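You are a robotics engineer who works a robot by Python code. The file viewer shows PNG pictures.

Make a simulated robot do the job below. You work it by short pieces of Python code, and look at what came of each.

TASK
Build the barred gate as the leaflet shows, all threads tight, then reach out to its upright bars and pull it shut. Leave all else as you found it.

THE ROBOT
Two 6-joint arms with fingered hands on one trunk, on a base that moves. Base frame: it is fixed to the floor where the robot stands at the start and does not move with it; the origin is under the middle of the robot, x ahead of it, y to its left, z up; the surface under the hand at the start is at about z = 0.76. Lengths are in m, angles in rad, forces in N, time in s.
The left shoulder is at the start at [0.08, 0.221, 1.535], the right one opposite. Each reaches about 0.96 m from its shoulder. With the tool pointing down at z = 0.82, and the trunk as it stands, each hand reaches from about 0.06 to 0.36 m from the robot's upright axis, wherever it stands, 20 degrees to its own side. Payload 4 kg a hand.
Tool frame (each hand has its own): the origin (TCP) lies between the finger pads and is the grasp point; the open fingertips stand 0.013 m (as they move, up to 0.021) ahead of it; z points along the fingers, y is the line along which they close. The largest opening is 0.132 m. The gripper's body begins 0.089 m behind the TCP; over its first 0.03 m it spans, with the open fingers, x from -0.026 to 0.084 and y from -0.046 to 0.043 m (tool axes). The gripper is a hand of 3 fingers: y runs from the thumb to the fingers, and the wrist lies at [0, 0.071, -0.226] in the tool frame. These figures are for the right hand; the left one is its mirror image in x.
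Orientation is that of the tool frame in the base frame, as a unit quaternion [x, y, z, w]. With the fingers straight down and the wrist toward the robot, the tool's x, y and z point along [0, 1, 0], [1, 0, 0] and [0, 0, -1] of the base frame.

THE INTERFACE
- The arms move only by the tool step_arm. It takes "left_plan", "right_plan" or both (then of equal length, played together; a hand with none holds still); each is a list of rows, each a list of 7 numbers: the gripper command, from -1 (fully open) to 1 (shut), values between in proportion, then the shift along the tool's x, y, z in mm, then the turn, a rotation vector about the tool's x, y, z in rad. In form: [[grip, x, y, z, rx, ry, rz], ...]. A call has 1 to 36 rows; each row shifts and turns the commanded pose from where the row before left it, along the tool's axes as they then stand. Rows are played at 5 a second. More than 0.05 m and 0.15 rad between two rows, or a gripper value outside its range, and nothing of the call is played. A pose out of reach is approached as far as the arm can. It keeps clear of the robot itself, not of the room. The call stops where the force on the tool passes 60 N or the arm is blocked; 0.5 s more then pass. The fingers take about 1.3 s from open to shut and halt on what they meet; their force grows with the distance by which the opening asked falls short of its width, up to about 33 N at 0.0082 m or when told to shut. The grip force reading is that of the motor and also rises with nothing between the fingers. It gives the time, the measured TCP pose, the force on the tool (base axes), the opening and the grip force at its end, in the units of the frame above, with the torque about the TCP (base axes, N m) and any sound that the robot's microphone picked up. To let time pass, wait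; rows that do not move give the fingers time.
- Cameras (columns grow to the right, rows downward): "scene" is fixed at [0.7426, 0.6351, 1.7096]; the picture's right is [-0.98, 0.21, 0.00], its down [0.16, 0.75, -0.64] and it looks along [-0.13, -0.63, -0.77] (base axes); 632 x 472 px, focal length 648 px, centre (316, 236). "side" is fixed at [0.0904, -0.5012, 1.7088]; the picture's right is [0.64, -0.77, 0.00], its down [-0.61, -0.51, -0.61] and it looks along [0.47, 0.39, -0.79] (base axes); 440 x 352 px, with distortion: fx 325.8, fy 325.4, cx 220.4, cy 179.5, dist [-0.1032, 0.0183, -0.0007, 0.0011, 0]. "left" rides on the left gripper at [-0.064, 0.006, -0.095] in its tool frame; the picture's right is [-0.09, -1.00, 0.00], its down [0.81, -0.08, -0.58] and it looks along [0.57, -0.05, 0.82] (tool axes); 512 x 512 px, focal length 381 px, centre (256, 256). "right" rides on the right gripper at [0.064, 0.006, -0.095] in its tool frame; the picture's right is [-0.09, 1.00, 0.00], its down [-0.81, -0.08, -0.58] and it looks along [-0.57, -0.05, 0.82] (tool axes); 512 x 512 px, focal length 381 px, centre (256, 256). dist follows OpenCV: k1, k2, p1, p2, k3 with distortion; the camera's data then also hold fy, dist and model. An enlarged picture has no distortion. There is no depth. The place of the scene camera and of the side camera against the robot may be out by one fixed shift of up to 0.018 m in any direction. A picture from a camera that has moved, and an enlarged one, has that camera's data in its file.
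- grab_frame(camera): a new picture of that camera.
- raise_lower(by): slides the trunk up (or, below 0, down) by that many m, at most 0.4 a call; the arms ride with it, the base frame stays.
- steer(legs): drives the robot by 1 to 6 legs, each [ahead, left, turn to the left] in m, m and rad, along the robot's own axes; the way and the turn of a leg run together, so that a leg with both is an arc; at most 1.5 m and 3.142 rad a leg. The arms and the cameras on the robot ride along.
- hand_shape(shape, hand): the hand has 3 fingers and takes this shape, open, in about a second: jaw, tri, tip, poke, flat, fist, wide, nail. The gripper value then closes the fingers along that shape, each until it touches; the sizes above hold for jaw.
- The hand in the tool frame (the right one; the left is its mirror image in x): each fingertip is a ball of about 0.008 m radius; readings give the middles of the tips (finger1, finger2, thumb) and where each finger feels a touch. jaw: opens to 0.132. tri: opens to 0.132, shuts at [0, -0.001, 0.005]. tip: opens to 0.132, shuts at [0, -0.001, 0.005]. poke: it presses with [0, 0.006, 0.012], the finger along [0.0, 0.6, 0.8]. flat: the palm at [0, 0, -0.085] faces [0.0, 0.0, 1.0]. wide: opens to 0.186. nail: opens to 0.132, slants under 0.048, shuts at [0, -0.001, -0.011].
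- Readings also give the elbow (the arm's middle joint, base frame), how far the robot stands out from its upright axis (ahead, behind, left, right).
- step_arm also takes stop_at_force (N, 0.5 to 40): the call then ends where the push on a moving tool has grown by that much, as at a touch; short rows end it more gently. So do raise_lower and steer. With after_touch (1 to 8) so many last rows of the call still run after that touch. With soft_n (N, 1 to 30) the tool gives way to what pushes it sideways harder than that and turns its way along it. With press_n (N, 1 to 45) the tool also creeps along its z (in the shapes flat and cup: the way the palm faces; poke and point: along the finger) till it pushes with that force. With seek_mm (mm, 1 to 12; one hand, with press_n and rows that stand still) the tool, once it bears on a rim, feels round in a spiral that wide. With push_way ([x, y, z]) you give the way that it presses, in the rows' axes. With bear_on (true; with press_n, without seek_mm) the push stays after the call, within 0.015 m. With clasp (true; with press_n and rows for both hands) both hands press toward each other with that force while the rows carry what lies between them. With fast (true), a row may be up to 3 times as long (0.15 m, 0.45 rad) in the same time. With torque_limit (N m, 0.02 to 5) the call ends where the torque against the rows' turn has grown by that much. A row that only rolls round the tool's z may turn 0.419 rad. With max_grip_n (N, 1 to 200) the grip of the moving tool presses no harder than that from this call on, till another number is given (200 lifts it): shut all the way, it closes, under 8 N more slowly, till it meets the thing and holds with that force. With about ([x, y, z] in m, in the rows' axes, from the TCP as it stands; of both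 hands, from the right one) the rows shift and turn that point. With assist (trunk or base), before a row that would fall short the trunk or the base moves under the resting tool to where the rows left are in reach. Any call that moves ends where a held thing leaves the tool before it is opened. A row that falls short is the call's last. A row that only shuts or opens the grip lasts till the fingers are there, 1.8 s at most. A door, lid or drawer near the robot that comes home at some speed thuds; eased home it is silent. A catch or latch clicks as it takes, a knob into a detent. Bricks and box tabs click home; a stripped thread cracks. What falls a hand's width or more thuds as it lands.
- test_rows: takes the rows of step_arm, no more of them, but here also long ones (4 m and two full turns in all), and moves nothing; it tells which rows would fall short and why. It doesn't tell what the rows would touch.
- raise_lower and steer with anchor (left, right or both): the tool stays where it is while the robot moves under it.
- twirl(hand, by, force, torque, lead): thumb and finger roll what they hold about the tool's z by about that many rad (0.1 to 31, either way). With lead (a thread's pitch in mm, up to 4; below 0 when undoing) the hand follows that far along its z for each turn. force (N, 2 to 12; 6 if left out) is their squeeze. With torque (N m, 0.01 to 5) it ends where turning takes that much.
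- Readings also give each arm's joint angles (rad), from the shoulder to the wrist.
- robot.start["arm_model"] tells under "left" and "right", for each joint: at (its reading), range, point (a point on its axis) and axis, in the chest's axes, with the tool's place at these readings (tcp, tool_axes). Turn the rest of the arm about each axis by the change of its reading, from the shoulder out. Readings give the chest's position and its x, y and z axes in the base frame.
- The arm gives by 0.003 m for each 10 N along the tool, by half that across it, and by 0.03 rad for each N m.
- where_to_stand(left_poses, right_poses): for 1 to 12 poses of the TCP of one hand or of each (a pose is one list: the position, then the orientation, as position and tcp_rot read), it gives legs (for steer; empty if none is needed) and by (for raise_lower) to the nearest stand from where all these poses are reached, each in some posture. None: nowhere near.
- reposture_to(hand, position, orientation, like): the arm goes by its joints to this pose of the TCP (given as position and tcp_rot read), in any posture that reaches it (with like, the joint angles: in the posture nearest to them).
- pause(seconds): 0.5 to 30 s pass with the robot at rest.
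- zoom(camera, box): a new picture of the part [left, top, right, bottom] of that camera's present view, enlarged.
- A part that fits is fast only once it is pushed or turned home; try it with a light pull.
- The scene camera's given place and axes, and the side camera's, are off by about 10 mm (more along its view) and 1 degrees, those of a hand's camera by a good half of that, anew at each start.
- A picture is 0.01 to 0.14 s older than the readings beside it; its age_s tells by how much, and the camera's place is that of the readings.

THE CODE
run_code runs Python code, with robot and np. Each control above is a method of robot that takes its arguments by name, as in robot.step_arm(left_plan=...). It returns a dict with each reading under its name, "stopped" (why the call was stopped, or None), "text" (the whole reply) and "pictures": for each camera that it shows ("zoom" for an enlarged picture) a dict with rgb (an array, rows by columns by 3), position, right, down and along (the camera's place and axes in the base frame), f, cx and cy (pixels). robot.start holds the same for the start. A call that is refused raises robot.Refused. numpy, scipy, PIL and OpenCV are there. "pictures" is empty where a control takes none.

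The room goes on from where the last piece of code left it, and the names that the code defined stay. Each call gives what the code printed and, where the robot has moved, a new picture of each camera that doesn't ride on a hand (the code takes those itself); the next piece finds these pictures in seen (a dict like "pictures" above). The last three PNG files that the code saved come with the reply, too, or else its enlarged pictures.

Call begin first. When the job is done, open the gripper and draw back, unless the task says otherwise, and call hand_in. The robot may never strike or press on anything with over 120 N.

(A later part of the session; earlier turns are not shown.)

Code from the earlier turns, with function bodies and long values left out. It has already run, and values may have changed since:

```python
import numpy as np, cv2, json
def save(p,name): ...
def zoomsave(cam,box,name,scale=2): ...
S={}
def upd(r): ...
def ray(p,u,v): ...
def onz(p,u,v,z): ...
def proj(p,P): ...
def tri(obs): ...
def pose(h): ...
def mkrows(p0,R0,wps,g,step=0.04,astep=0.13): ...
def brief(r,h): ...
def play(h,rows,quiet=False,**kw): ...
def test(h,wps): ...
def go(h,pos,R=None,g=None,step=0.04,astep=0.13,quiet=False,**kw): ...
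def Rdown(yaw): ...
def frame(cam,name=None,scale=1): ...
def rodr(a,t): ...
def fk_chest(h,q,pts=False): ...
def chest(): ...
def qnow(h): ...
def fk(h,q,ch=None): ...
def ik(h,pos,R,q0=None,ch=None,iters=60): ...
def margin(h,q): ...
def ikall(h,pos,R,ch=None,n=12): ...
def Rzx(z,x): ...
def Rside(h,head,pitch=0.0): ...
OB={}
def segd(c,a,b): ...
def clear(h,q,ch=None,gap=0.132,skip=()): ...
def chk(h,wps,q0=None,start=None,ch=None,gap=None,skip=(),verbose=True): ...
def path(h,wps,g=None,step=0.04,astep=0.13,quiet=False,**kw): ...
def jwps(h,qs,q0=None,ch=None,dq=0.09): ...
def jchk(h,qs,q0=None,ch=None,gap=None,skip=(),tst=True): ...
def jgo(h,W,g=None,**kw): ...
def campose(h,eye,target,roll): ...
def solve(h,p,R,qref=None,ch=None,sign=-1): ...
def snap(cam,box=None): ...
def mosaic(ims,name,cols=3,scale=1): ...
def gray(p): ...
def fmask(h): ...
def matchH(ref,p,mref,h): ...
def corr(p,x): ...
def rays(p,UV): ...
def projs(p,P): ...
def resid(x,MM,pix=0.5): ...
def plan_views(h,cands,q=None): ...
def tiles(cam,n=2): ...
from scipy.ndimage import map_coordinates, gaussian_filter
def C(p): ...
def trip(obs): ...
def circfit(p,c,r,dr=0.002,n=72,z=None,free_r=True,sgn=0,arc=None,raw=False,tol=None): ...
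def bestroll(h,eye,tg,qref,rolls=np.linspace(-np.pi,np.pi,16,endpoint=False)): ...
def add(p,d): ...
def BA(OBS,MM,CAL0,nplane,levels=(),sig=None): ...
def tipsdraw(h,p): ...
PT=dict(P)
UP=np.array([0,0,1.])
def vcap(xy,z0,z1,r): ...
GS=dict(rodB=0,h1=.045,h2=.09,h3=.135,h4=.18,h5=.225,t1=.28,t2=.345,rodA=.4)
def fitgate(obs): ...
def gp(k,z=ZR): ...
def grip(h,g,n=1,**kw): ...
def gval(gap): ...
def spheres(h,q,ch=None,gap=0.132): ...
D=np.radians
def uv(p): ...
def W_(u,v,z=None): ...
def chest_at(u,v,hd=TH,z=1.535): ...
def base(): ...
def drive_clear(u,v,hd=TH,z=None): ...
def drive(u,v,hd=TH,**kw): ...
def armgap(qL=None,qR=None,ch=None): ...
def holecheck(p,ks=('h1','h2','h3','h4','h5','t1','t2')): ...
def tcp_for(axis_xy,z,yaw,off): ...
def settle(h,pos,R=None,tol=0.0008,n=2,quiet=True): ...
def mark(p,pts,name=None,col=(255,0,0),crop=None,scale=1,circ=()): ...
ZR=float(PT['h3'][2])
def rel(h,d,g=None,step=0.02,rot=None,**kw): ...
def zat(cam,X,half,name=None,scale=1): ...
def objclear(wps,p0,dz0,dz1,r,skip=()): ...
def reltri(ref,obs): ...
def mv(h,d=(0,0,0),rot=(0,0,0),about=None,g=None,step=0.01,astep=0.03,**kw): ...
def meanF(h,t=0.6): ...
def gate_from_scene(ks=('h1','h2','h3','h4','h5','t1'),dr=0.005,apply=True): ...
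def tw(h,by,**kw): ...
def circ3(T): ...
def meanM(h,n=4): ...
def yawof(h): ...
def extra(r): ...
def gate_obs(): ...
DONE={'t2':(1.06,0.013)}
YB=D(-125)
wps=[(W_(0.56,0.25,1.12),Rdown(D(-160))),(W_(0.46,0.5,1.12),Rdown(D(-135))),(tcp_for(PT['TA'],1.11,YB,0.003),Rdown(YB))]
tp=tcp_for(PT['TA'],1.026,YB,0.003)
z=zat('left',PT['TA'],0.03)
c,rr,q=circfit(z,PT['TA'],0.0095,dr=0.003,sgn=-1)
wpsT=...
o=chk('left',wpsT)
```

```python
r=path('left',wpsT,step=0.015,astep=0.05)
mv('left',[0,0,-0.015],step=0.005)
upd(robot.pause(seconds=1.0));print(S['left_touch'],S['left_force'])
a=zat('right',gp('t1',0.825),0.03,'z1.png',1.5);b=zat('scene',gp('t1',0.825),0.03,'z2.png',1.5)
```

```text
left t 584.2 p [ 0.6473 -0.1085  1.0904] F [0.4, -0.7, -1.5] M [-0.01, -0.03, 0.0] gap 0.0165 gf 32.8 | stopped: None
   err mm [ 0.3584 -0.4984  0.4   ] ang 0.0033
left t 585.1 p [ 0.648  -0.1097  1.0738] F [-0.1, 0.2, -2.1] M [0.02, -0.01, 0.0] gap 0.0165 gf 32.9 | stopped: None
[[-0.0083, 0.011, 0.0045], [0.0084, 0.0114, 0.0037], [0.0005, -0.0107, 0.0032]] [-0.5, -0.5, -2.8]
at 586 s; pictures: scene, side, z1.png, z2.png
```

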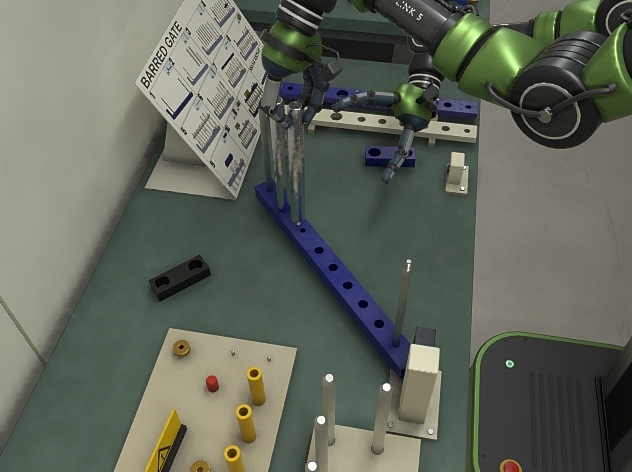

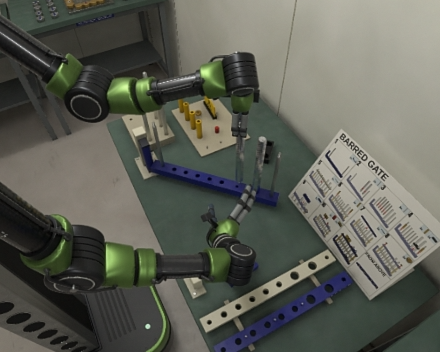

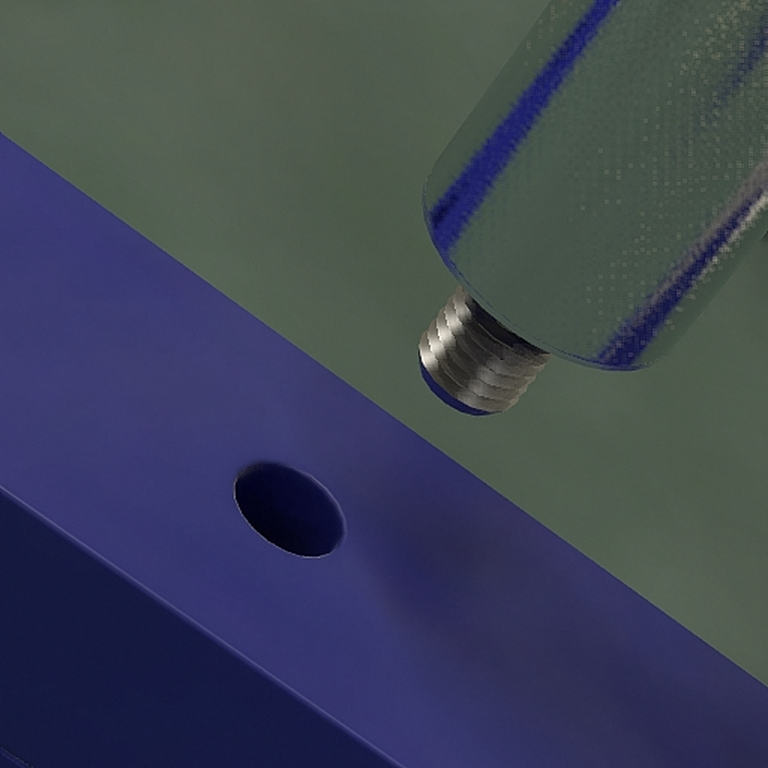

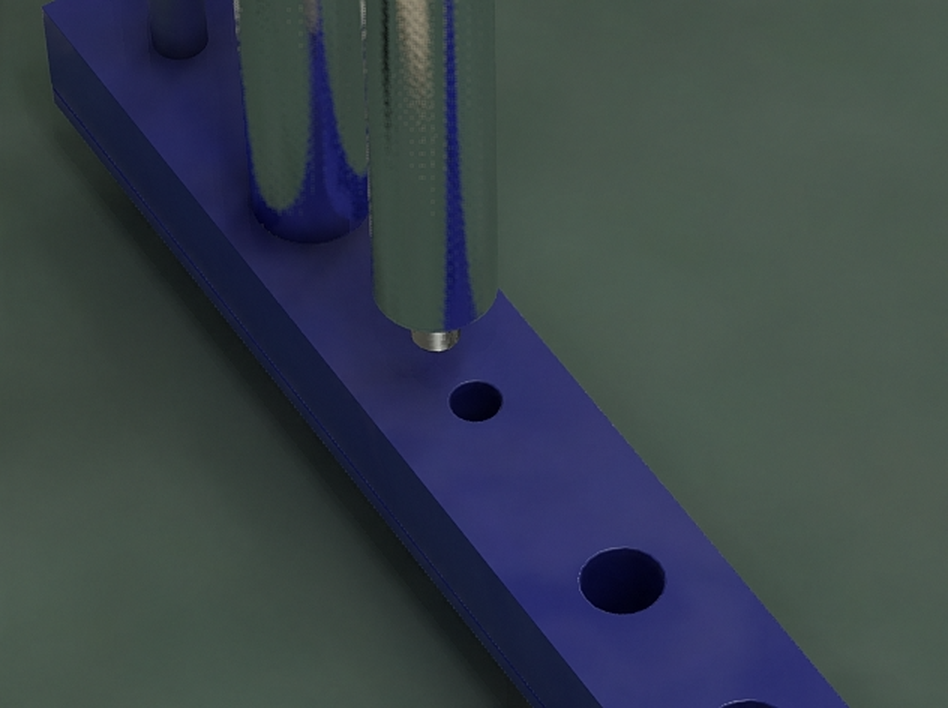

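```python
X,e=reltri(gp('t1'),[(a,np.array([466,376])/1.5,np.array([290,510])/1.5),(b,np.array([435,333])/1.5,np.array([476,401])/1.5)]);print((X-gp('t1'))*1000,e)
pp,R=pose('left');T=pp+R.apply([0,0.0025,0]);print('top',(T-gp('t1'))*1000)
def upright(T,X):
    d=(T-X)/np.linalg.norm(T-X);return np.cross(d,UP)
rv=upright(T,X);print(rv)
mv('left',gp('t1')+[0,0,0.006]-X,rv,about=X,step=0.005)
upd(robot.pause(seconds=0.6))
a=zat('right',gp('t1',0.82),0.025,'z1.png',1.5);b=zat('scene',gp('t1',0.82),0.025,'z2.png',1.5)
```

```text
[ 7.0215 -2.9333 18.9921] [0.2, 0.2]
top [  1.488   -1.5424 263.395 ]
[ 0.0057  0.0226 -0.    ]
left t 587.3 p [ 0.6457 -0.1083  1.0613] F [1.2, 0.1, -2.0] M [0.0, 0.04, 0.02] gap 0.0165 gf 33.3 | stopped: None
at 588 s; pictures: scene, side, z1.png, z2.png
```

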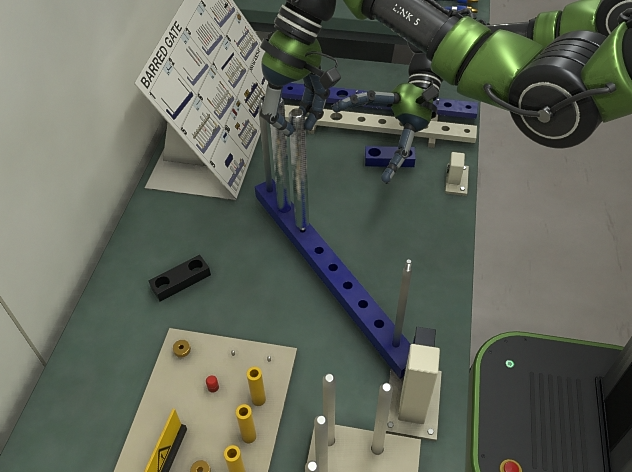

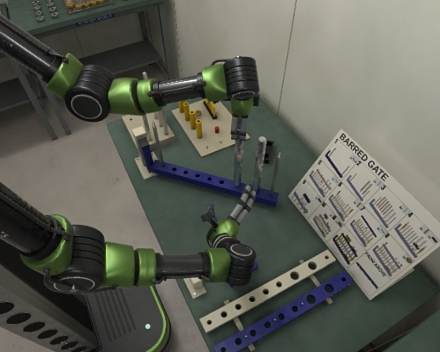

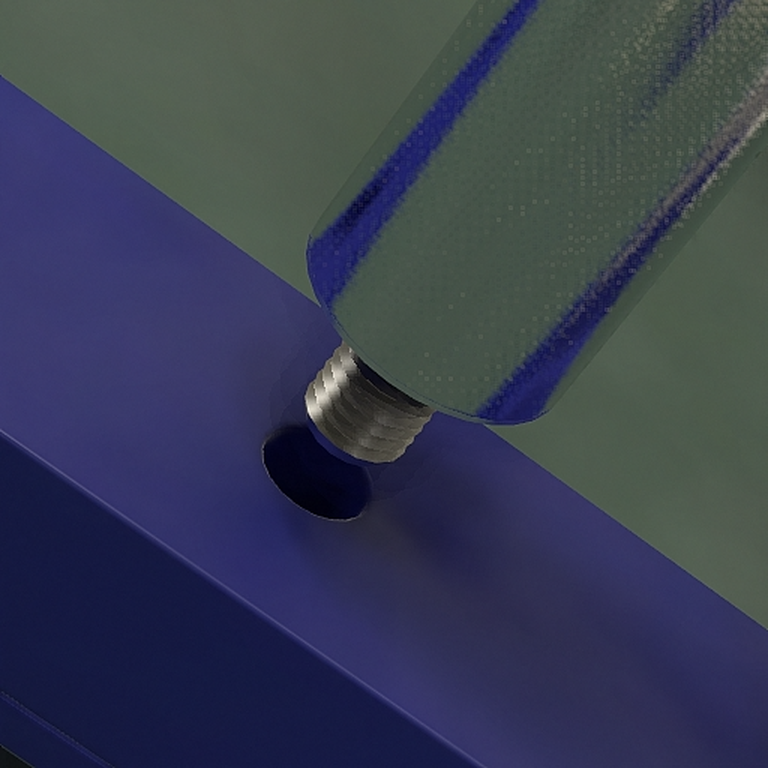

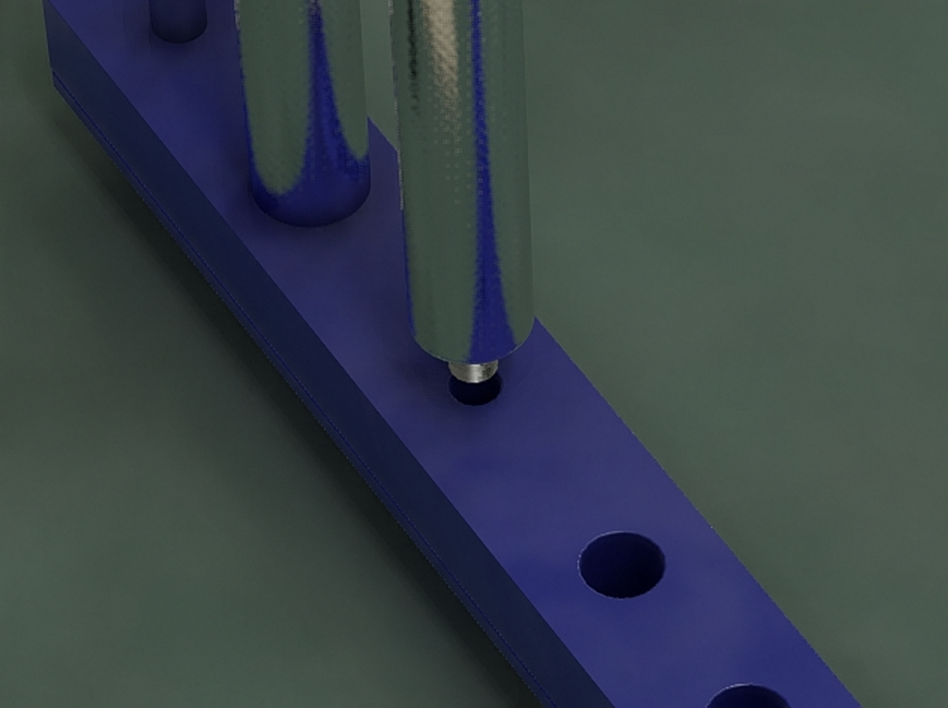

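```python
r=mv('left',[0,0,-0.018],step=0.002,stop_at_force=3);print(meanF('left'),S['left_position'])
ims=[zat('right',gp('t1',0.815),0.025)]
if S['left_position'][2]<1.050:
    for i in range(2):
        r=tw('left',14.0,force=8,lead=1.5,torque=0.2)
        GO,GD=gate_from_scene(ks=('h1','h2','h3','h4','h5'));ims.append(zat('right',gp('t1',0.815),0.025))
        if r['stopped']:break
mosaic(ims,'m.png',3,0.8)
```

```text
left t 590.3 p [ 0.6446 -0.1093  1.0455] F [0.3, -1.8, -3.4] M [-0.01, 0.01, 0.07] gap 0.0175 gf 33.2 | stopped: stopped in row 9 (left hand): the force on the tool changed by as much as was asked; the commanded pose now lies on the row's line, as far along as the tool got
[ 1.71 -2.8  -3.85] [0.6445, -0.1092, 1.0456]
left t 656.0 p [ 0.6413 -0.1119  1.0437] F [0.5, -0.3, -0.7] M [0.02, 0.01, 0.0] gap 0.0249 gf 0.0 | stopped: None
    fingers rolled: 9.076 | strokes: 9 wall 66
gate [0.5443 0.1521] -69.70218791292514 n 5 res 0.13
left t 720.5 p [ 0.6393 -0.1116  1.0389] F [0.6, 0.2, 0.2] M [-0.02, -0.01, 0.05] gap 0.0291 gf 0.1 | stopped: None
    fingers rolled: 8.378 | strokes: 8 wall 61
gate [0.5442 0.152 ] -69.80876422824136 n 5 res 0.12
at 721 s; pictures: scene, side, m.png
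```

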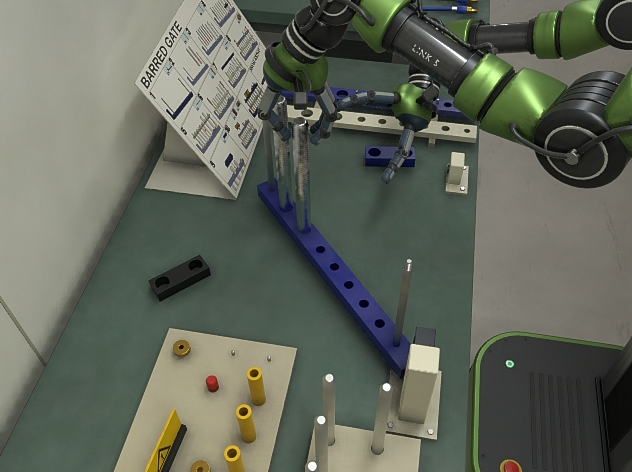

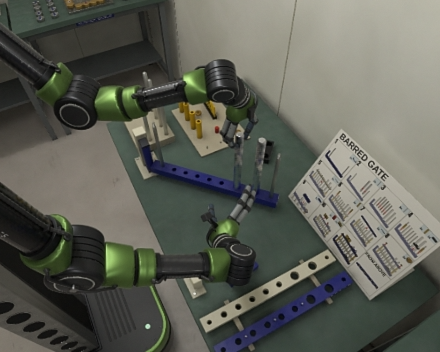

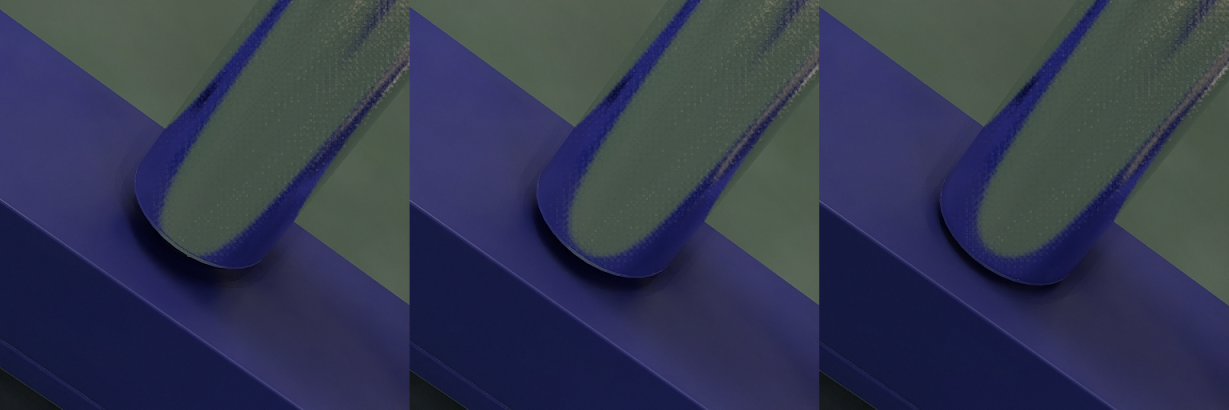

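```python
ims=[]
for i in range(3):
    r=tw('left',14.0,force=8,lead=1.5,torque=0.2)
    GO,GD=gate_from_scene(ks=('h1','h2','h3','h4','h5'));ims.append(zat('right',gp('t1',0.815),0.025))
    if r['stopped']:break
mosaic(ims,'m.png',3,0.8);print(yawof('left'))
```

```text
left t 800.7 p [ 0.6354 -0.1128  1.033 ] F [-0.1, -0.1, -0.5] M [-0.02, -0.01, 0.0] gap 0.0264 gf 0.0 | stopped: the twist at the wrist rose to the torque asked for
    fingers rolled: 7.784 | strokes: 10 | stopped: the twist at the wrist rose to the torque asked for wall 86
gate [0.5437 0.1519] -70.31296375027824 n 5 res 0.13
-162.01611584924942
at 801 s; pictures: scene, side, m.png
```

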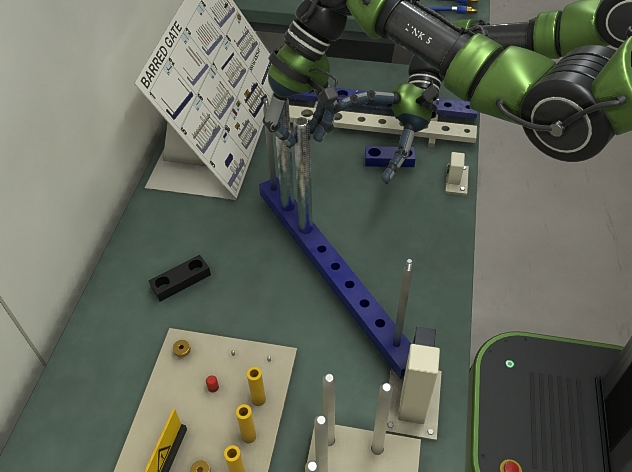

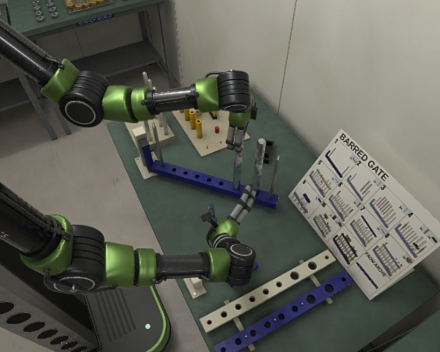

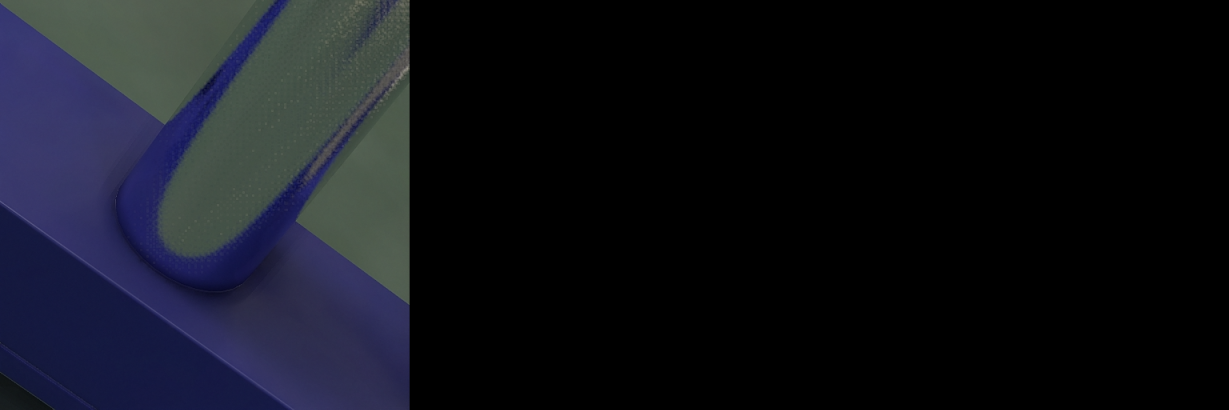

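```python
r=grip('left',1,n=2);cc,_=circ3(S['left_touch']);print(S['left_touch'],cc);print(meanM('left'))
for i in range(16):
    r=play('left',[[1,0,0,0,0,0,0.025]]*2,quiet=True,about=[0,0.0025,0],torque_limit=0.4)
    M,F=meanM('left',3);print(i,round(yawof('left'),1),M,F,extra(r),np.round(qnow('left')[3:],2))
    if abs(M[2])>0.6 or r['stopped']:break
```

```text
left t 802.7 p [ 0.6351 -0.1133  1.0327] F [-0.7, 0.6, -0.4] M [-0.02, 0.07, -0.01] gap 0.0175 gf 22.7 | stopped: None
[[-0.0083, 0.0086, 0.0049], [0.0067, 0.0075, 0.0051], [-0.0005, -0.0144, 0.003]] [-0.0015 -0.0019]
(array([-0.0025,  0.065 ,  0.01  ]), array([-0.1275,  0.3825, -1.1075]))
0 -164.3 [0.     0.1    0.1667] [-0.29    0.4933  0.0167] [] [-0.64 -1.49 -2.01]
1 -167.4 [-0.0367  0.0833  0.2667] [-1.5333  0.4167 -0.04  ] [] [-0.62 -1.46 -2.06]
2 -170.0 [-0.0233  0.08    0.29  ] [-2.4367  0.97   -1.8267] [] [-0.61 -1.44 -2.1 ]
3 -173.0 [-0.05    0.07    0.3033] [-0.9033  0.63    0.    ] [] [-0.59 -1.41 -2.15]
4 -175.7 [0.0067 0.0867 0.29  ] [-0.6767  2.4267 -2.23  ] [] [-0.57 -1.4  -2.19]
5 -178.5 [0.0033 0.06   0.45  ] [-1.14    2.8867 -2.19  ] [] [-0.55 -1.37 -2.24]
6 179.2 [0.0067 0.0633 0.5133] [-2.3533  2.54   -1.9133] [] [-0.52 -1.35 -2.28]
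7 175.9 [0.   0.02 0.33] [-1.2533  0.08   -0.58  ] [] [-0.5  -1.33 -2.34]
8 172.9 [0.0667 0.03   0.3067] [-1.2     0.5433 -0.3733] [] [-0.48 -1.31 -2.39]
9 170.0 [0.0367 0.0233 0.37  ] [-2.8767  0.81   -0.4767] [] [-0.44 -1.28 -2.44]
10 167.3 [0.0267 0.0067 0.3967] [-1.4133  0.1333 -0.4267] [] [-0.42 -1.27 -2.49]
11 164.5 [0.04   0.0067 0.44  ] [-2.8867  0.7333  0.15  ] [] [-0.39 -1.25 -2.54]
12 161.5 [0.0433 0.0067 0.3433] [-1.8833 -0.0067 -0.4033] [] [-0.35 -1.24 -2.6 ]
13 158.4 [0.03   0.03   0.2333] [-2.9033  0.3033 -0.5067] [] [-0.32 -1.22 -2.66]
14 155.7 [0.0533 0.     0.27  ] [-1.65   -0.0567 -3.3933] [] [-0.29 -1.21 -2.71]
15 153.0 [0.0533 0.04   0.3333] [-1.89    0.3033 -0.82  ] [] [-0.26 -1.19 -2.76]
at 842 s; pictures: scene, side
```

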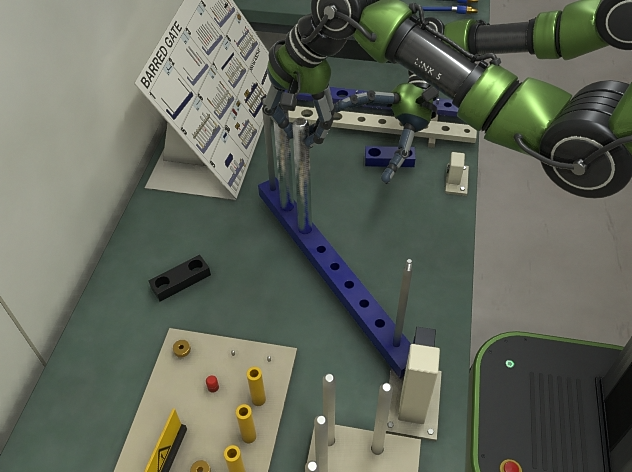

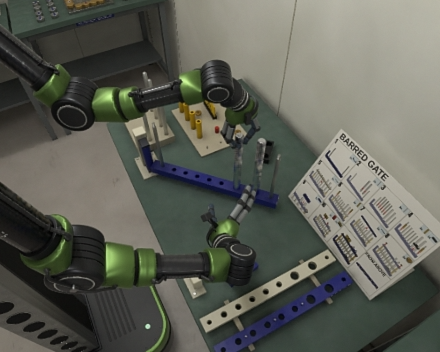

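```python
print([k for k in S.keys()]);print(S['left_touch'],S['left_grasp_force'],S['left_fingertips'])
SND=[]
def upd(r):
    for k,v in r.items():
        if k not in ('pictures','text'): S[k]=v
    for h in('left','right'):
        if h+'_position' in r and h+'_touch' not in r: S[h+'_touch']=None
    ex=[l for l in extra(r) if not l.startswith(('stopped','fingers rolled','strokes','taken'))]
    if ex: print('  NOTE:',ex);SND.append((S['t'],ex))
    return r
grip('left',gval(0.036))
GO,GD=gate_from_scene(ks=('h1','h2','h3','h4','h5'))
go('left',tcp_for(gp('t1'),1.04,D(-160),0.003),Rdown(D(-160)),step=0.004,astep=0.08)
settle('left',tcp_for(gp('t1'),1.04,D(-160),0.003),Rdown(D(-160)))
grip('left',gval(0.026));r=grip('left',1,n=5);cc,_=circ3(S['left_touch']);print(S['left_touch'],cc);print(meanM('left'))
for i in range(8):
    r=play('left',[[1,0,0,0,0,0,0.025]]*2,quiet=True,about=[0,0.003,0],torque_limit=0.6);m0=S['left_moment']
    M,F=meanM('left',1);print(i,round(yawof('left'),1),m0,M,F,S['left_grasp_force'],circ3(S['left_touch'])[0] if len(S['left_touch'])==3 else S['left_touch'])
    if abs(M[2])>0.6 or r['stopped']:break
```

```text
['stopped', 't', 'left_position', 'left_tcp_rot', 'left_force', 'left_moment', 'left_finger_gap', 'left_grasp_force', 'left_shape', 'left_fingertips', 'left_joint angles', 'left_elbow', 'right_position', 'right_tcp_rot', 'right_force', 'right_moment', 'right_finger_gap', 'right_grasp_force', 'right_shape', 'right_fingertips', 'right_joint angles', 'right_elbow', 'trunk travel left (down, up)', 'robot x, y, heading', 'stands out', 'chest position', 'chest axes', 'arm_model', "right joints allow a turn about the tool's z of", 'left_mean force', 'right_mean force', "left joints allow a turn about the tool's z of", 'left_touch', 'stopped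 in row 8 (left hand)', 'fingers rolled', 'strokes', 'stopped in row 9 (left hand)']
[[-0.0097, 0.0098, 0.0036], [0.0064, 0.0046, 0.0039], [-0.0009, -0.0122, 0.0024]] 32.7 [[-0.0122, 0.0136, 0.004], [0.0126, 0.0073, 0.0037], [-0.0004, -0.0193, 0.0028]]
left t 844.1 p [ 0.6357 -0.1144  1.0341] F [0.0, -0.6, -0.1] M [0.01, -0.01, -0.01] gap 0.0366 gf 0.0 | stopped: None
gate [0.544 0.152] -70.08416773590749 n 5 res 0.13
left t 846.9 p [ 0.6414 -0.1117  1.0381] F [0.2, 0.3, -0.1] M [0.01, -0.01, 0.04] gap 0.0366 gf 0.1 | stopped: None
   err mm [-0.7886 -1.4431 -1.9   ] ang 0.0082
settled err [-0.8  0.8 -1.2] [ 0.      0.     -0.0037]
left t 849.2 p [ 0.641  -0.1098  1.0387] F [-0.3, -1.4, -0.5] M [-0.01, 0.0, 0.04] gap 0.0258 gf 0.0 | stopped: None
left t 851.4 p [ 0.6424 -0.1091  1.0385] F [-0.6, 0.6, 0.5] M [-0.01, 0.09, 0.04] gap 0.0169 gf 23.5 | stopped: None
[[-0.0074, 0.0139, 0.0048], [0.0098, 0.0145, 0.0048], [0.0013, -0.0073, 0.0034]] [0.0015 0.0052]
(array([-0.0275,  0.1275,  0.0125]), array([-2.12  ,  1.785 ,  0.0975]))
0 -162.5 [-0.04, 0.06, 0.17] [-0.02  0.09  0.22] [-0.43  2.71 -0.29] 33.3 [0.0026 0.0056]
1 -165.3 [-0.02, 0.07, 0.32] [-0.02  0.1   0.31] [-0.73  2.65 -0.02] 33.1 [0.0022 0.006 ]
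2 -167.8 [-0.04, 0.09, 0.41] [-0.04  0.08  0.4 ] [-0.37 -0.02 -0.04] 32.9 [0.002  0.0056]
3 -170.8 [0.0, 0.06, 0.44] [0.   0.06 0.39] [-0.95 -0.58  0.1 ] 33.8 [0.     0.0047]
4 -173.5 [0.0, 0.04, 0.46] [0.   0.02 0.48] [-1.09 -0.94  0.3 ] 33.1 [0.0008 0.005 ]
5 -176.2 [-0.01, 0.04, 0.58] [-0.01  0.02  0.58] [-1.22 -3.09  0.43] 33.3 [0.0011 0.0054]
6 -178.9 [-0.01, 0.0, 0.63] [ 0.02 -0.01  0.64] [-0.69 -3.68 -0.14] 33.1 [0.0004 0.0052]
at 862 s; pictures: scene, side, 445_zoom.png
```

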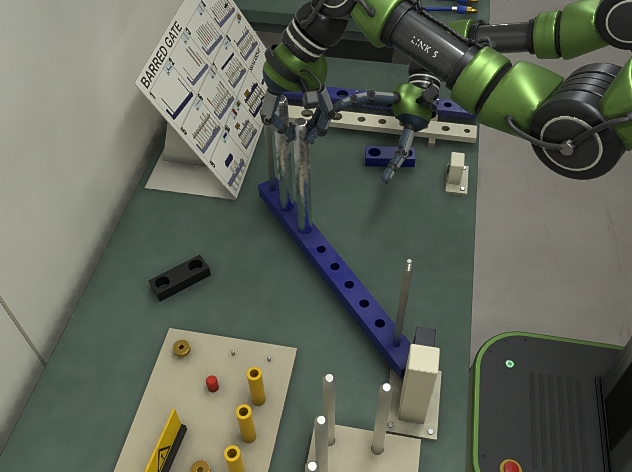

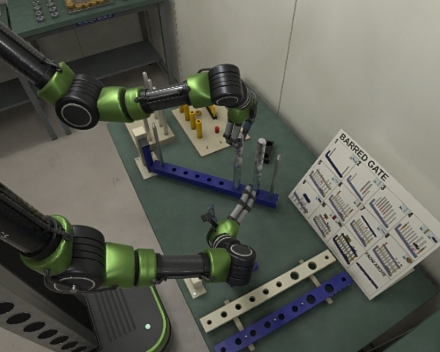

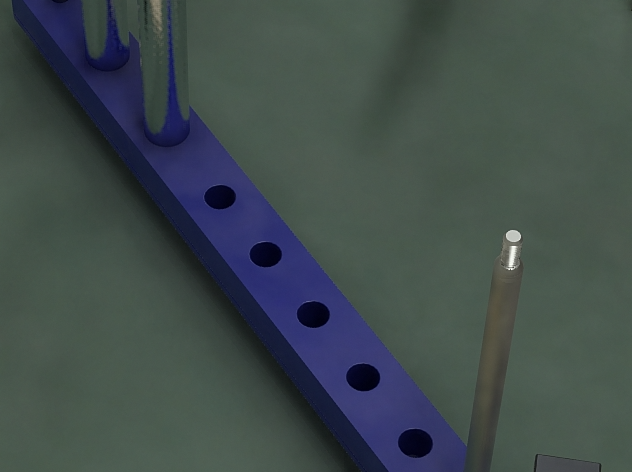

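```python
grip('left',gval(0.04),n=1)
mv('left',[0,0,0.075],step=0.015)
GO,GD=gate_from_scene(ks=('h1','h2','h3','h4','h5'))
DONE['t1']=(1.06,0.013);gate_obs()
for eye in ([0.36,-0.02,0.99],[0.37,-0.07,0.98],[0.34,-0.05,1.0]):
    b=bestroll('right',eye,gp('h3',0.86),qnow('right'));print(b,b and clear('right',b[2]))
    if b:
        for k in('h1','h5'):
            q=solve('left',gp(k,0.985),Rdown(D(-160)));print(k,np.round(q,2),armgap(q,b[2]),clear('left',q,gap=0.035))
```

```text
left t 864.2 p [ 0.643  -0.1105  1.0399] F [0.4, 0.7, 0.1] M [-0.01, -0.02, -0.03] gap 0.0412 gf 0.1 | stopped: None
left t 865.8 p [ 0.6414 -0.1109  1.1139] F [0.3, 0.0, -0.3] M [0.01, -0.03, 0.01] gap 0.0412 gf 0.1 | stopped: None
gate [0.544 0.152] -70.07189509002457 n 5 res 0.11
(np.float64(1.4073151885871047), np.float64(-0.7853981633974483), array([-0.103 , -0.1963,  1.3763,  1.1433, -1.2866, -0.902 ]), array([0.4588, 0.001 , 0.9356])) (0.101, 'wrist-catch')
h1 [-0.3  -0.05  1.88 -0.59 -1.45 -2.15] 0.097 (0.025, 'f-rodB')
h5 [-0.48  0.39  1.31 -0.65 -1.45 -1.93] 0.061 (0.02, 'hand-gt1')
(np.float64(0.6497282140487436), np.float64(-0.7853981633974483), array([ 0.0329, -0.016 ,  1.1521,  1.0592, -1.5481, -1.1224]), array([ 0.4641, -0.0276,  0.9299])) (0.071, 'wrist-catch')
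h1 [-0.3  -0.05  1.88 -0.59 -1.45 -2.15] 0.117 (0.025, 'f-rodB')
h5 [-0.48  0.39  1.31 -0.65 -1.45 -1.93] 0.049 (0.02, 'hand-gt1')
(np.float64(1.0258783267272609), np.float64(-0.7853981633974483), array([ 0.0245, -0.191 ,  1.4008,  1.082 , -1.4856, -0.9812]), array([ 0.437 , -0.0192,  0.9471])) (0.093, 'wrist-catch')
h1 [-0.3  -0.05  1.88 -0.59 -1.45 -2.15] 0.115 (0.025, 'f-rodB')
h5 [-0.48  0.39  1.31 -0.65 -1.45 -1.93] 0.072 (0.02, 'hand-gt1')
at 866 s; pictures: scene, side, 472_zoom.png
```

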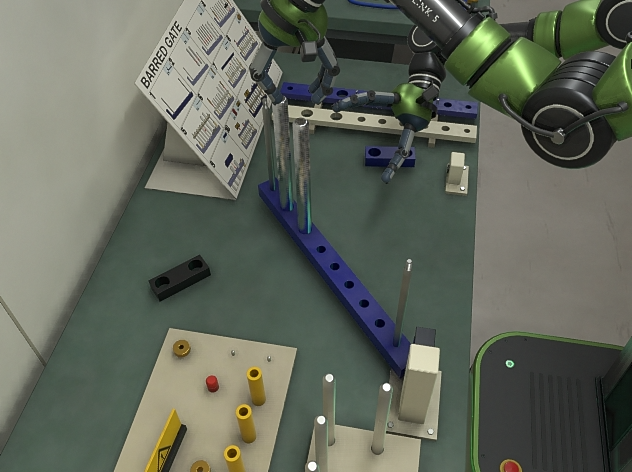

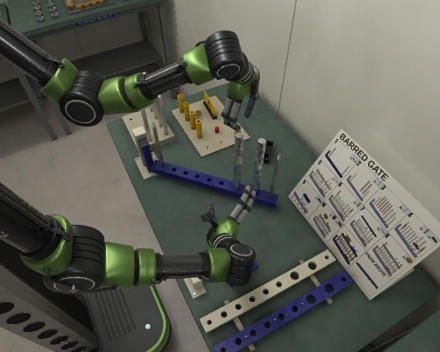

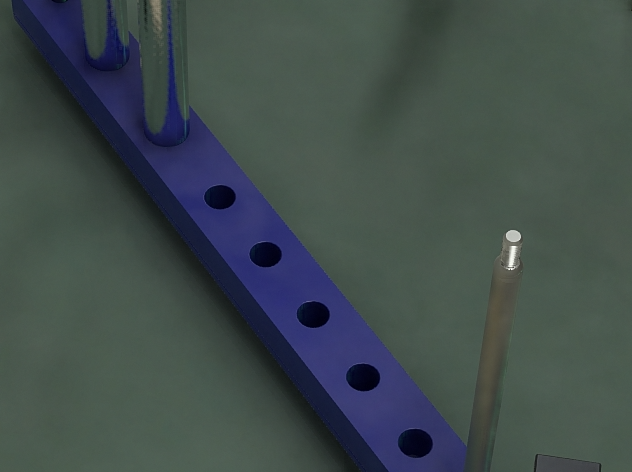

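```python
qobs=bestroll('right',[0.34,-0.05,1.0],gp('h3',0.86),qnow('right'))[2]
YB=D(-143);OFFT=0.0035
wps=[(W_(0.55,0.3,1.10),Rdown(D(-155))),(tcp_for(PT['b1'],1.04,YB,OFFT)+[0,0,0.03],Rdown(YB))]
o=chk('left',wps)
path('left',wps,g=gval(0.034),step=0.03,astep=0.1)
W,Q=jchk('right',[qobs])
if min(clear('right',q)[0] for q in Q)>0.04: jgo('right',W)
upd(robot.pause(seconds=0.5));p=tiles('right',2);save(p,'r.png');holecheck(p,('h1','h2','h3','h4','h5'));
```

```text
err 0.0000 margin 0.28 jump 0.05 minq5 1.54 clear (0.039, 'f-gt1') q [-0.29  0.25  1.87 -0.62 -1.72 -2.26]
  err 0.0000 margin 0.30 jump 0.05 minq5 1.54 clear (0.073, 'f-b1') q [ 0.19  0.16  1.89 -0.49 -1.54 -2.43]
left t 869.4 p [0.6846 0.2801 1.0682] F [0.2, -1.0, 0.9] M [-0.01, 0.02, 0.0] gap 0.0342 gf 0.1 | stopped: None
   err mm [ 3.5482  1.8225 -1.8   ] ang 0.007
rows 5 clear (0.08, 'wrist-catch', 2) min|q5| 1.49 end [ 0.4364 -0.0187  0.948 ]
every row is in reach
right t 871.5 p [ 0.4356 -0.0162  0.9476] F [0.1, -1.2, -0.4] M [0.0, -0.03, 0.01] gap 0.1318 gf 0.1 | stopped: None
   err mm [-0.7943  2.5316 -0.3907] ang 0.0022
h1 [-1.86 -2.63] 16.0 0.99 | h2 [-1.73 -2.71] 16.0 0.89 | h3 [-1.78 -2.65] 16.0 0.92 | h4 [-1.8  -2.66] 16.0 0.93 | h5 [-1.8  -2.67] 15.9 0.92 |
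at 872 s; pictures: scene, side, r.png
```

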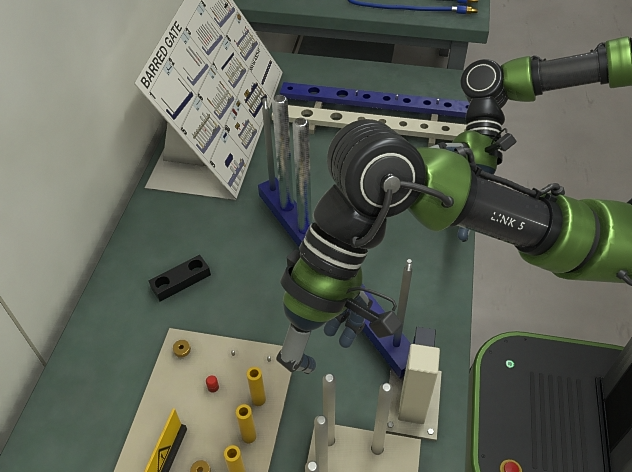

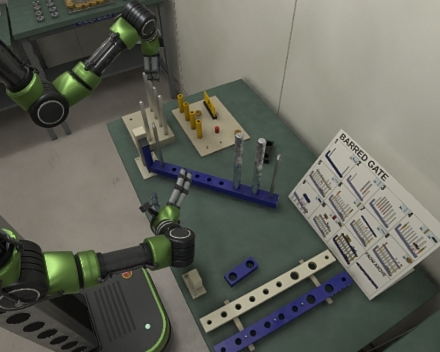

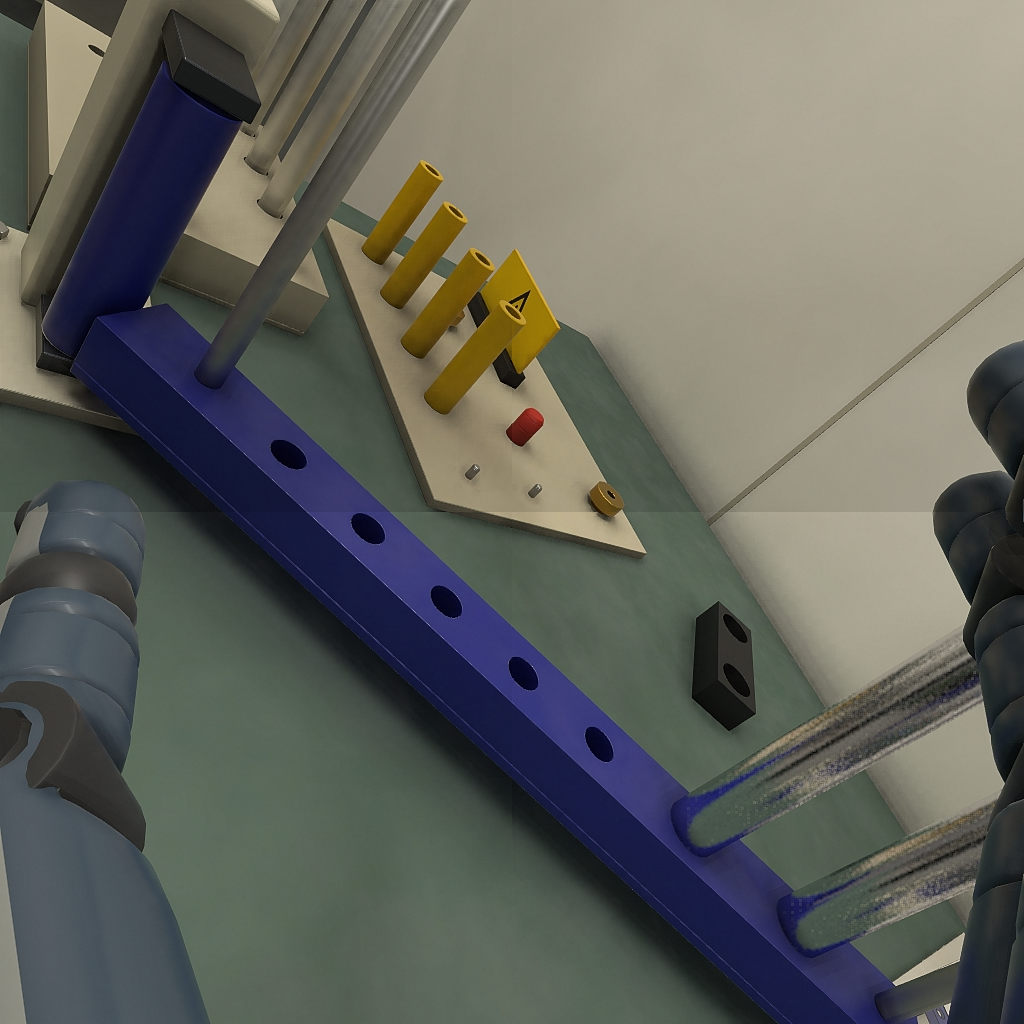

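```python
def gp(k,z=None):
    s=GS[k] if isinstance(k,str) else k
    return np.r_[GO+GD*s,ZR if z is None else z]
def pick_thin(k):
    tp=tcp_for(PT[k],0.967,YB,OFFT)
    go('left',tp+[0,0,0.055],Rdown(YB),g=gval(0.034),step=0.02,quiet=True)
    settle('left',tp+[0,0,0.055],Rdown(YB));upd(robot.pause(seconds=0.5))
    z=zat('left',PT[k],0.02);c,rr,q=circfit(z,PT[k],0.005,dr=0.003,sgn=-1);print(k,'seen',np.round((c-PT[k])*1000,1),round(rr*2000,1),round(q,2))
    assert np.linalg.norm(c-PT[k])<0.003 and q>0.5
    tp[:2]+=0.5*(c-PT[k])[:2]
    r=go('left',tp,Rdown(YB),step=0.008,stop_at_force=4,quiet=True);assert not r['stopped'],r['stopped']
    settle('left',tp,Rdown(YB))
    grip('left',gval(0.016),quiet=True);grip('left',1,n=3,max_grip_n=20);print(S['left_touch'],circ3(S['left_touch']))
    r=rel('left',[0,0,0.04],step=0.005,stop_at_force=12,quiet=True);assert not r['stopped'],r['stopped']
    r=rel('left',[0,0,0.035],step=0.01,stop_at_force=8);print(meanF('left'))
    OB.pop(k)
    return z
YG=D(-160)
def carry_thin(k,first=()):
    zc=1.045
    wps=[(W_(*f,zc),Rdown(YB)) for f in first]+[(W_(0.535,0.42,zc),Rdown(D(-150))),(W_(0.545,0.33,zc),Rdown(YG)),(tcp_for(gp(k),zc,YG,OFFT),Rdown(YG))]
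    o=chk('left',wps,verbose=False);oc=objclear(wps,pose('left')[0],0,0.205,0.008);mc=min(x[2] for x in o);print('obj',oc,'arm',mc,'err',max(x[0] for x in o),'margin',min(x[1] for x in o))
    assert oc[0]>0.008 and mc[0]>0.008 and max(x[0] for x in o)<0.001
    path('left',wps,step=0.015,astep=0.05);upd(robot.pause(seconds=0.7))
z=pick_thin('b1');carry_thin('h5')
GO,GD=gate_from_scene(ks=('h1','h2','h3','h4','h5'))
a=zat('right',gp('h5',0.84),0.05,'z1.png',1.5);b=zat('scene',gp('h5',0.84),0.05,'z2.png',1.5)
```

```text
settled err [ 0.6  0.9 -0.5] [ 0.0027 -0.0036 -0.0041]
b1 seen [0.9 0.6 0. ] 10.3 0.85
settled err [-0.4  0.8  0.6] [ 0.0009 -0.0027  0.0076]
left t 881.8 p [0.6809 0.2793 0.9673] F [0.0, 0.6, -0.1] M [0.0, 0.03, -0.04] gap 0.0085 gf 20.0 | stopped: None
[[-0.007, 0.0079, 0.0041], [0.0062, 0.0064, 0.0038], [-0.0006, -0.0045, 0.003]] (array([-0.0008,  0.0032]), np.float64(0.007728528822114568))
left t 885.8 p [0.6811 0.2791 1.0428] F [0.1, 0.7, -1.3] M [0.02, 0.0, -0.01] gap 0.0085 gf 19.6 | stopped: None
[ 0.05 -0.29 -0.41]
obj (0.015, 'rail') arm (0.021, 'f-gt1') err 2.18138215731001e-06 margin 0.43489895146221813
left t 892.5 p [ 0.6223 -0.059   1.0451] F [0.7, 0.0, -0.7] M [0.0, 0.01, -0.03] gap 0.0074 gf 19.8 | stopped: None
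   err mm [-1.7138 -0.6238  0.1   ] ang 0.0073
gate [0.5438 0.1513] -70.0667802842711 n 5 res 0.22
at 893 s; pictures: scene, side, z1.png, z2.png
```

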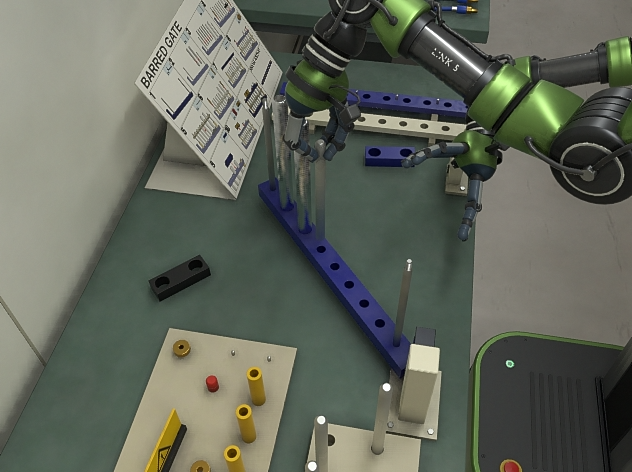

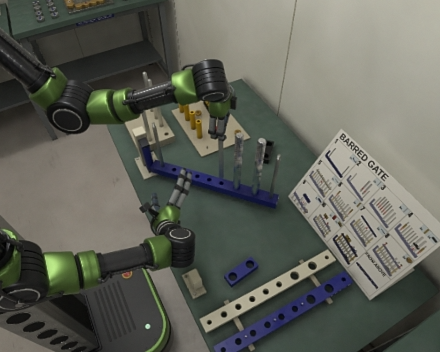

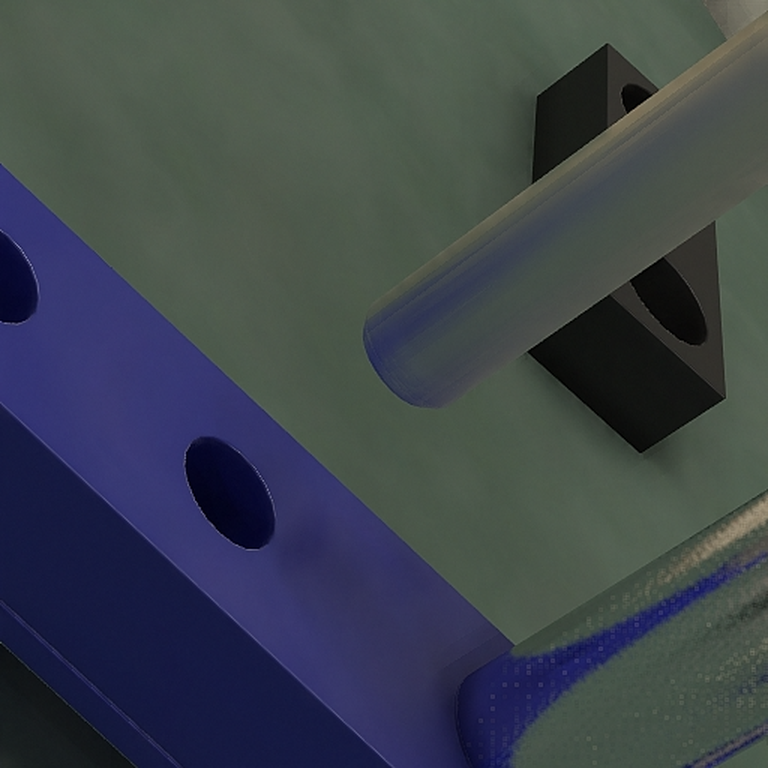

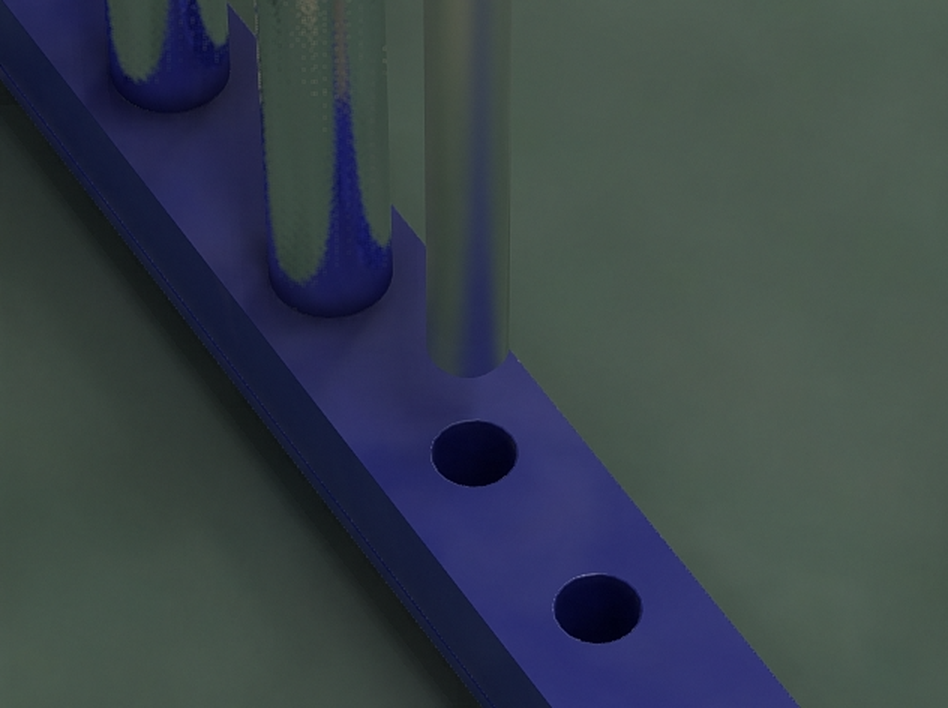

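```python
def anchor(p,X,r,sgn=1,dr=0.003):
    """shift the picture's centre so that the circle at X is seen where it should be"""
    c,rr,q=circfit(p,X,r,dr=dr,sgn=sgn)
    p2=dict(p)
    if q<0.6 or abs(rr-r)>0.0008: print('anchor failed',p['cam'],round(q,2),round(rr*2000,1));return p2
    d=proj(C(p),c)-proj(C(p),X);p2['cx']=p['cx']+d[0];p2['cy']=p['cy']+d[1];return p2
def barfit(p,xy,r,z0,z1,span=0.008,slope=0.05,rtol=0.0005):
    pc=C(p);v=np.array(xy[:2])-pc['position'][:2];v/=np.linalg.norm(v);nrm=np.array([-v[1],v[0],0])
    zs=np.linspace(z0,z1,50);dl=0.0001;ls=np.arange(-span-r-0.006,span+r+0.006,dl)
    P=np.r_[xy[:2],0][None,None]+zs[:,None,None]*UP+ls[None,:,None]*nrm
    UV=projs(pc,P.reshape(-1,3))-0.5;img=np.sqrt(gaussian_filter(p['rgb'].astype(float),(0.8,0.8,0))+4)
    Hh,Ww=img.shape[:2];ok=((UV[:,0]>1)&(UV[:,0]<Ww-2)&(UV[:,1]>1)&(UV[:,1]<Hh-2)).reshape(len(zs),-1)
    Vv=np.stack([map_coordinates(img[...,k],[UV[:,1],UV[:,0]],order=1,mode='nearest') for k in range(3)],-1).reshape(len(zs),-1,3)
    Gm=np.linalg.norm(np.gradient(gaussian_filter(Vv,(0.7,1.0,0)),axis=1),axis=2)*ok
    Gm=np.minimum(Gm,np.percentile(Gm,99))**0.7
    best=(-1,);zm=zs-z0;idx=np.arange(len(zs));offs=np.arange(-span,span,dl)
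    for s_ in np.arange(-slope,slope+1e-9,0.002):
        sh=np.round(s_*zm/dl).astype(int);J=np.clip(np.arange(len(ls))[None]+sh[:,None],0,len(ls)-1);prof=Gm[idx[:,None],J].mean(0)
        for rr in np.arange(r-rtol,r+rtol+1e-9,0.00005):
            a_=np.interp(offs-rr,ls,prof);b_=np.interp(offs+rr,ls,prof);sc_=np.sqrt(a_*b_);i=sc_.argmax()
            if sc_[i]>best[0]:best=(sc_[i],offs[i],s_,rr,sc_[i]/np.median(prof))
    return dict(n=nrm[:2],off=best[1],slope=best[2],r=best[3],snr=best[4],z0=z0)
def bar3d(fits,z):
    A=np.array([f['n'] for f in fits]);o=np.linalg.lstsq(A,np.array([f['off']+f['slope']*(z-f['z0']) for f in fits]),rcond=None)[0];s_=np.linalg.lstsq(A,np.array([f['slope'] for f in fits]),rcond=None)[0]
    return o,s_
def look_bar(k,zb,r=0.0075,hr=0.008,show=False):
    fits=[];ims=[]
    for cam in('right','scene'):
        z=anchor(zat(cam,gp(k,zb+0.015),0.05),gp(k),hr)
        f=barfit(z,gp(k),r,zb+0.006,zb+0.075);fits.append(f);print('  ',cam,'off %.2f slope %.3f d %.1f snr %.1f'%(f['off']*1000,f['slope'],f['r']*2000,f['snr']));ims.append(z)
    o,s_=bar3d(fits,zb);print('  bottom offset',o*1000,'slope',s_)
    if show: mosaic([mark(z,[],circ=[(gp(k,zb)+np.r_[o,0],r),(gp(k,zb+0.05)+np.r_[o+s_*0.05,0],r)]) for z in ims],'m.png',2)
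    return o,s_
X,e=reltri(gp('h5'),[(a,np.array([406,360])/1.5,np.array([229,493])/1.5),(b,np.array([468,346])/1.5,np.array([474,453])/1.5)]);print((X-gp('h5'))*1000,e,'TCP above bottom',pose('left')[0][2]-X[2])
o,s_=look_bar('h5',X[2],show=True)
pp,R=pose('left');T=pp+R.apply([0,0.0032,0]);print('top',(T-gp('h5'))*1000)
```

```text
[ 0.9971  0.6093 33.7631] [0.0, 0.0] TCP above bottom 0.20214860620566533
   right off 1.00 slope -0.002 d 15.8 snr 9.3
   scene off 0.90 slope -0.010 d 15.8 snr 4.6
  bottom offset [1.1628 0.948 ] slope [-0.0105 -0.0014]
top [ -1.1149   0.5722 235.9333]
at 893 s; pictures: m.png
```

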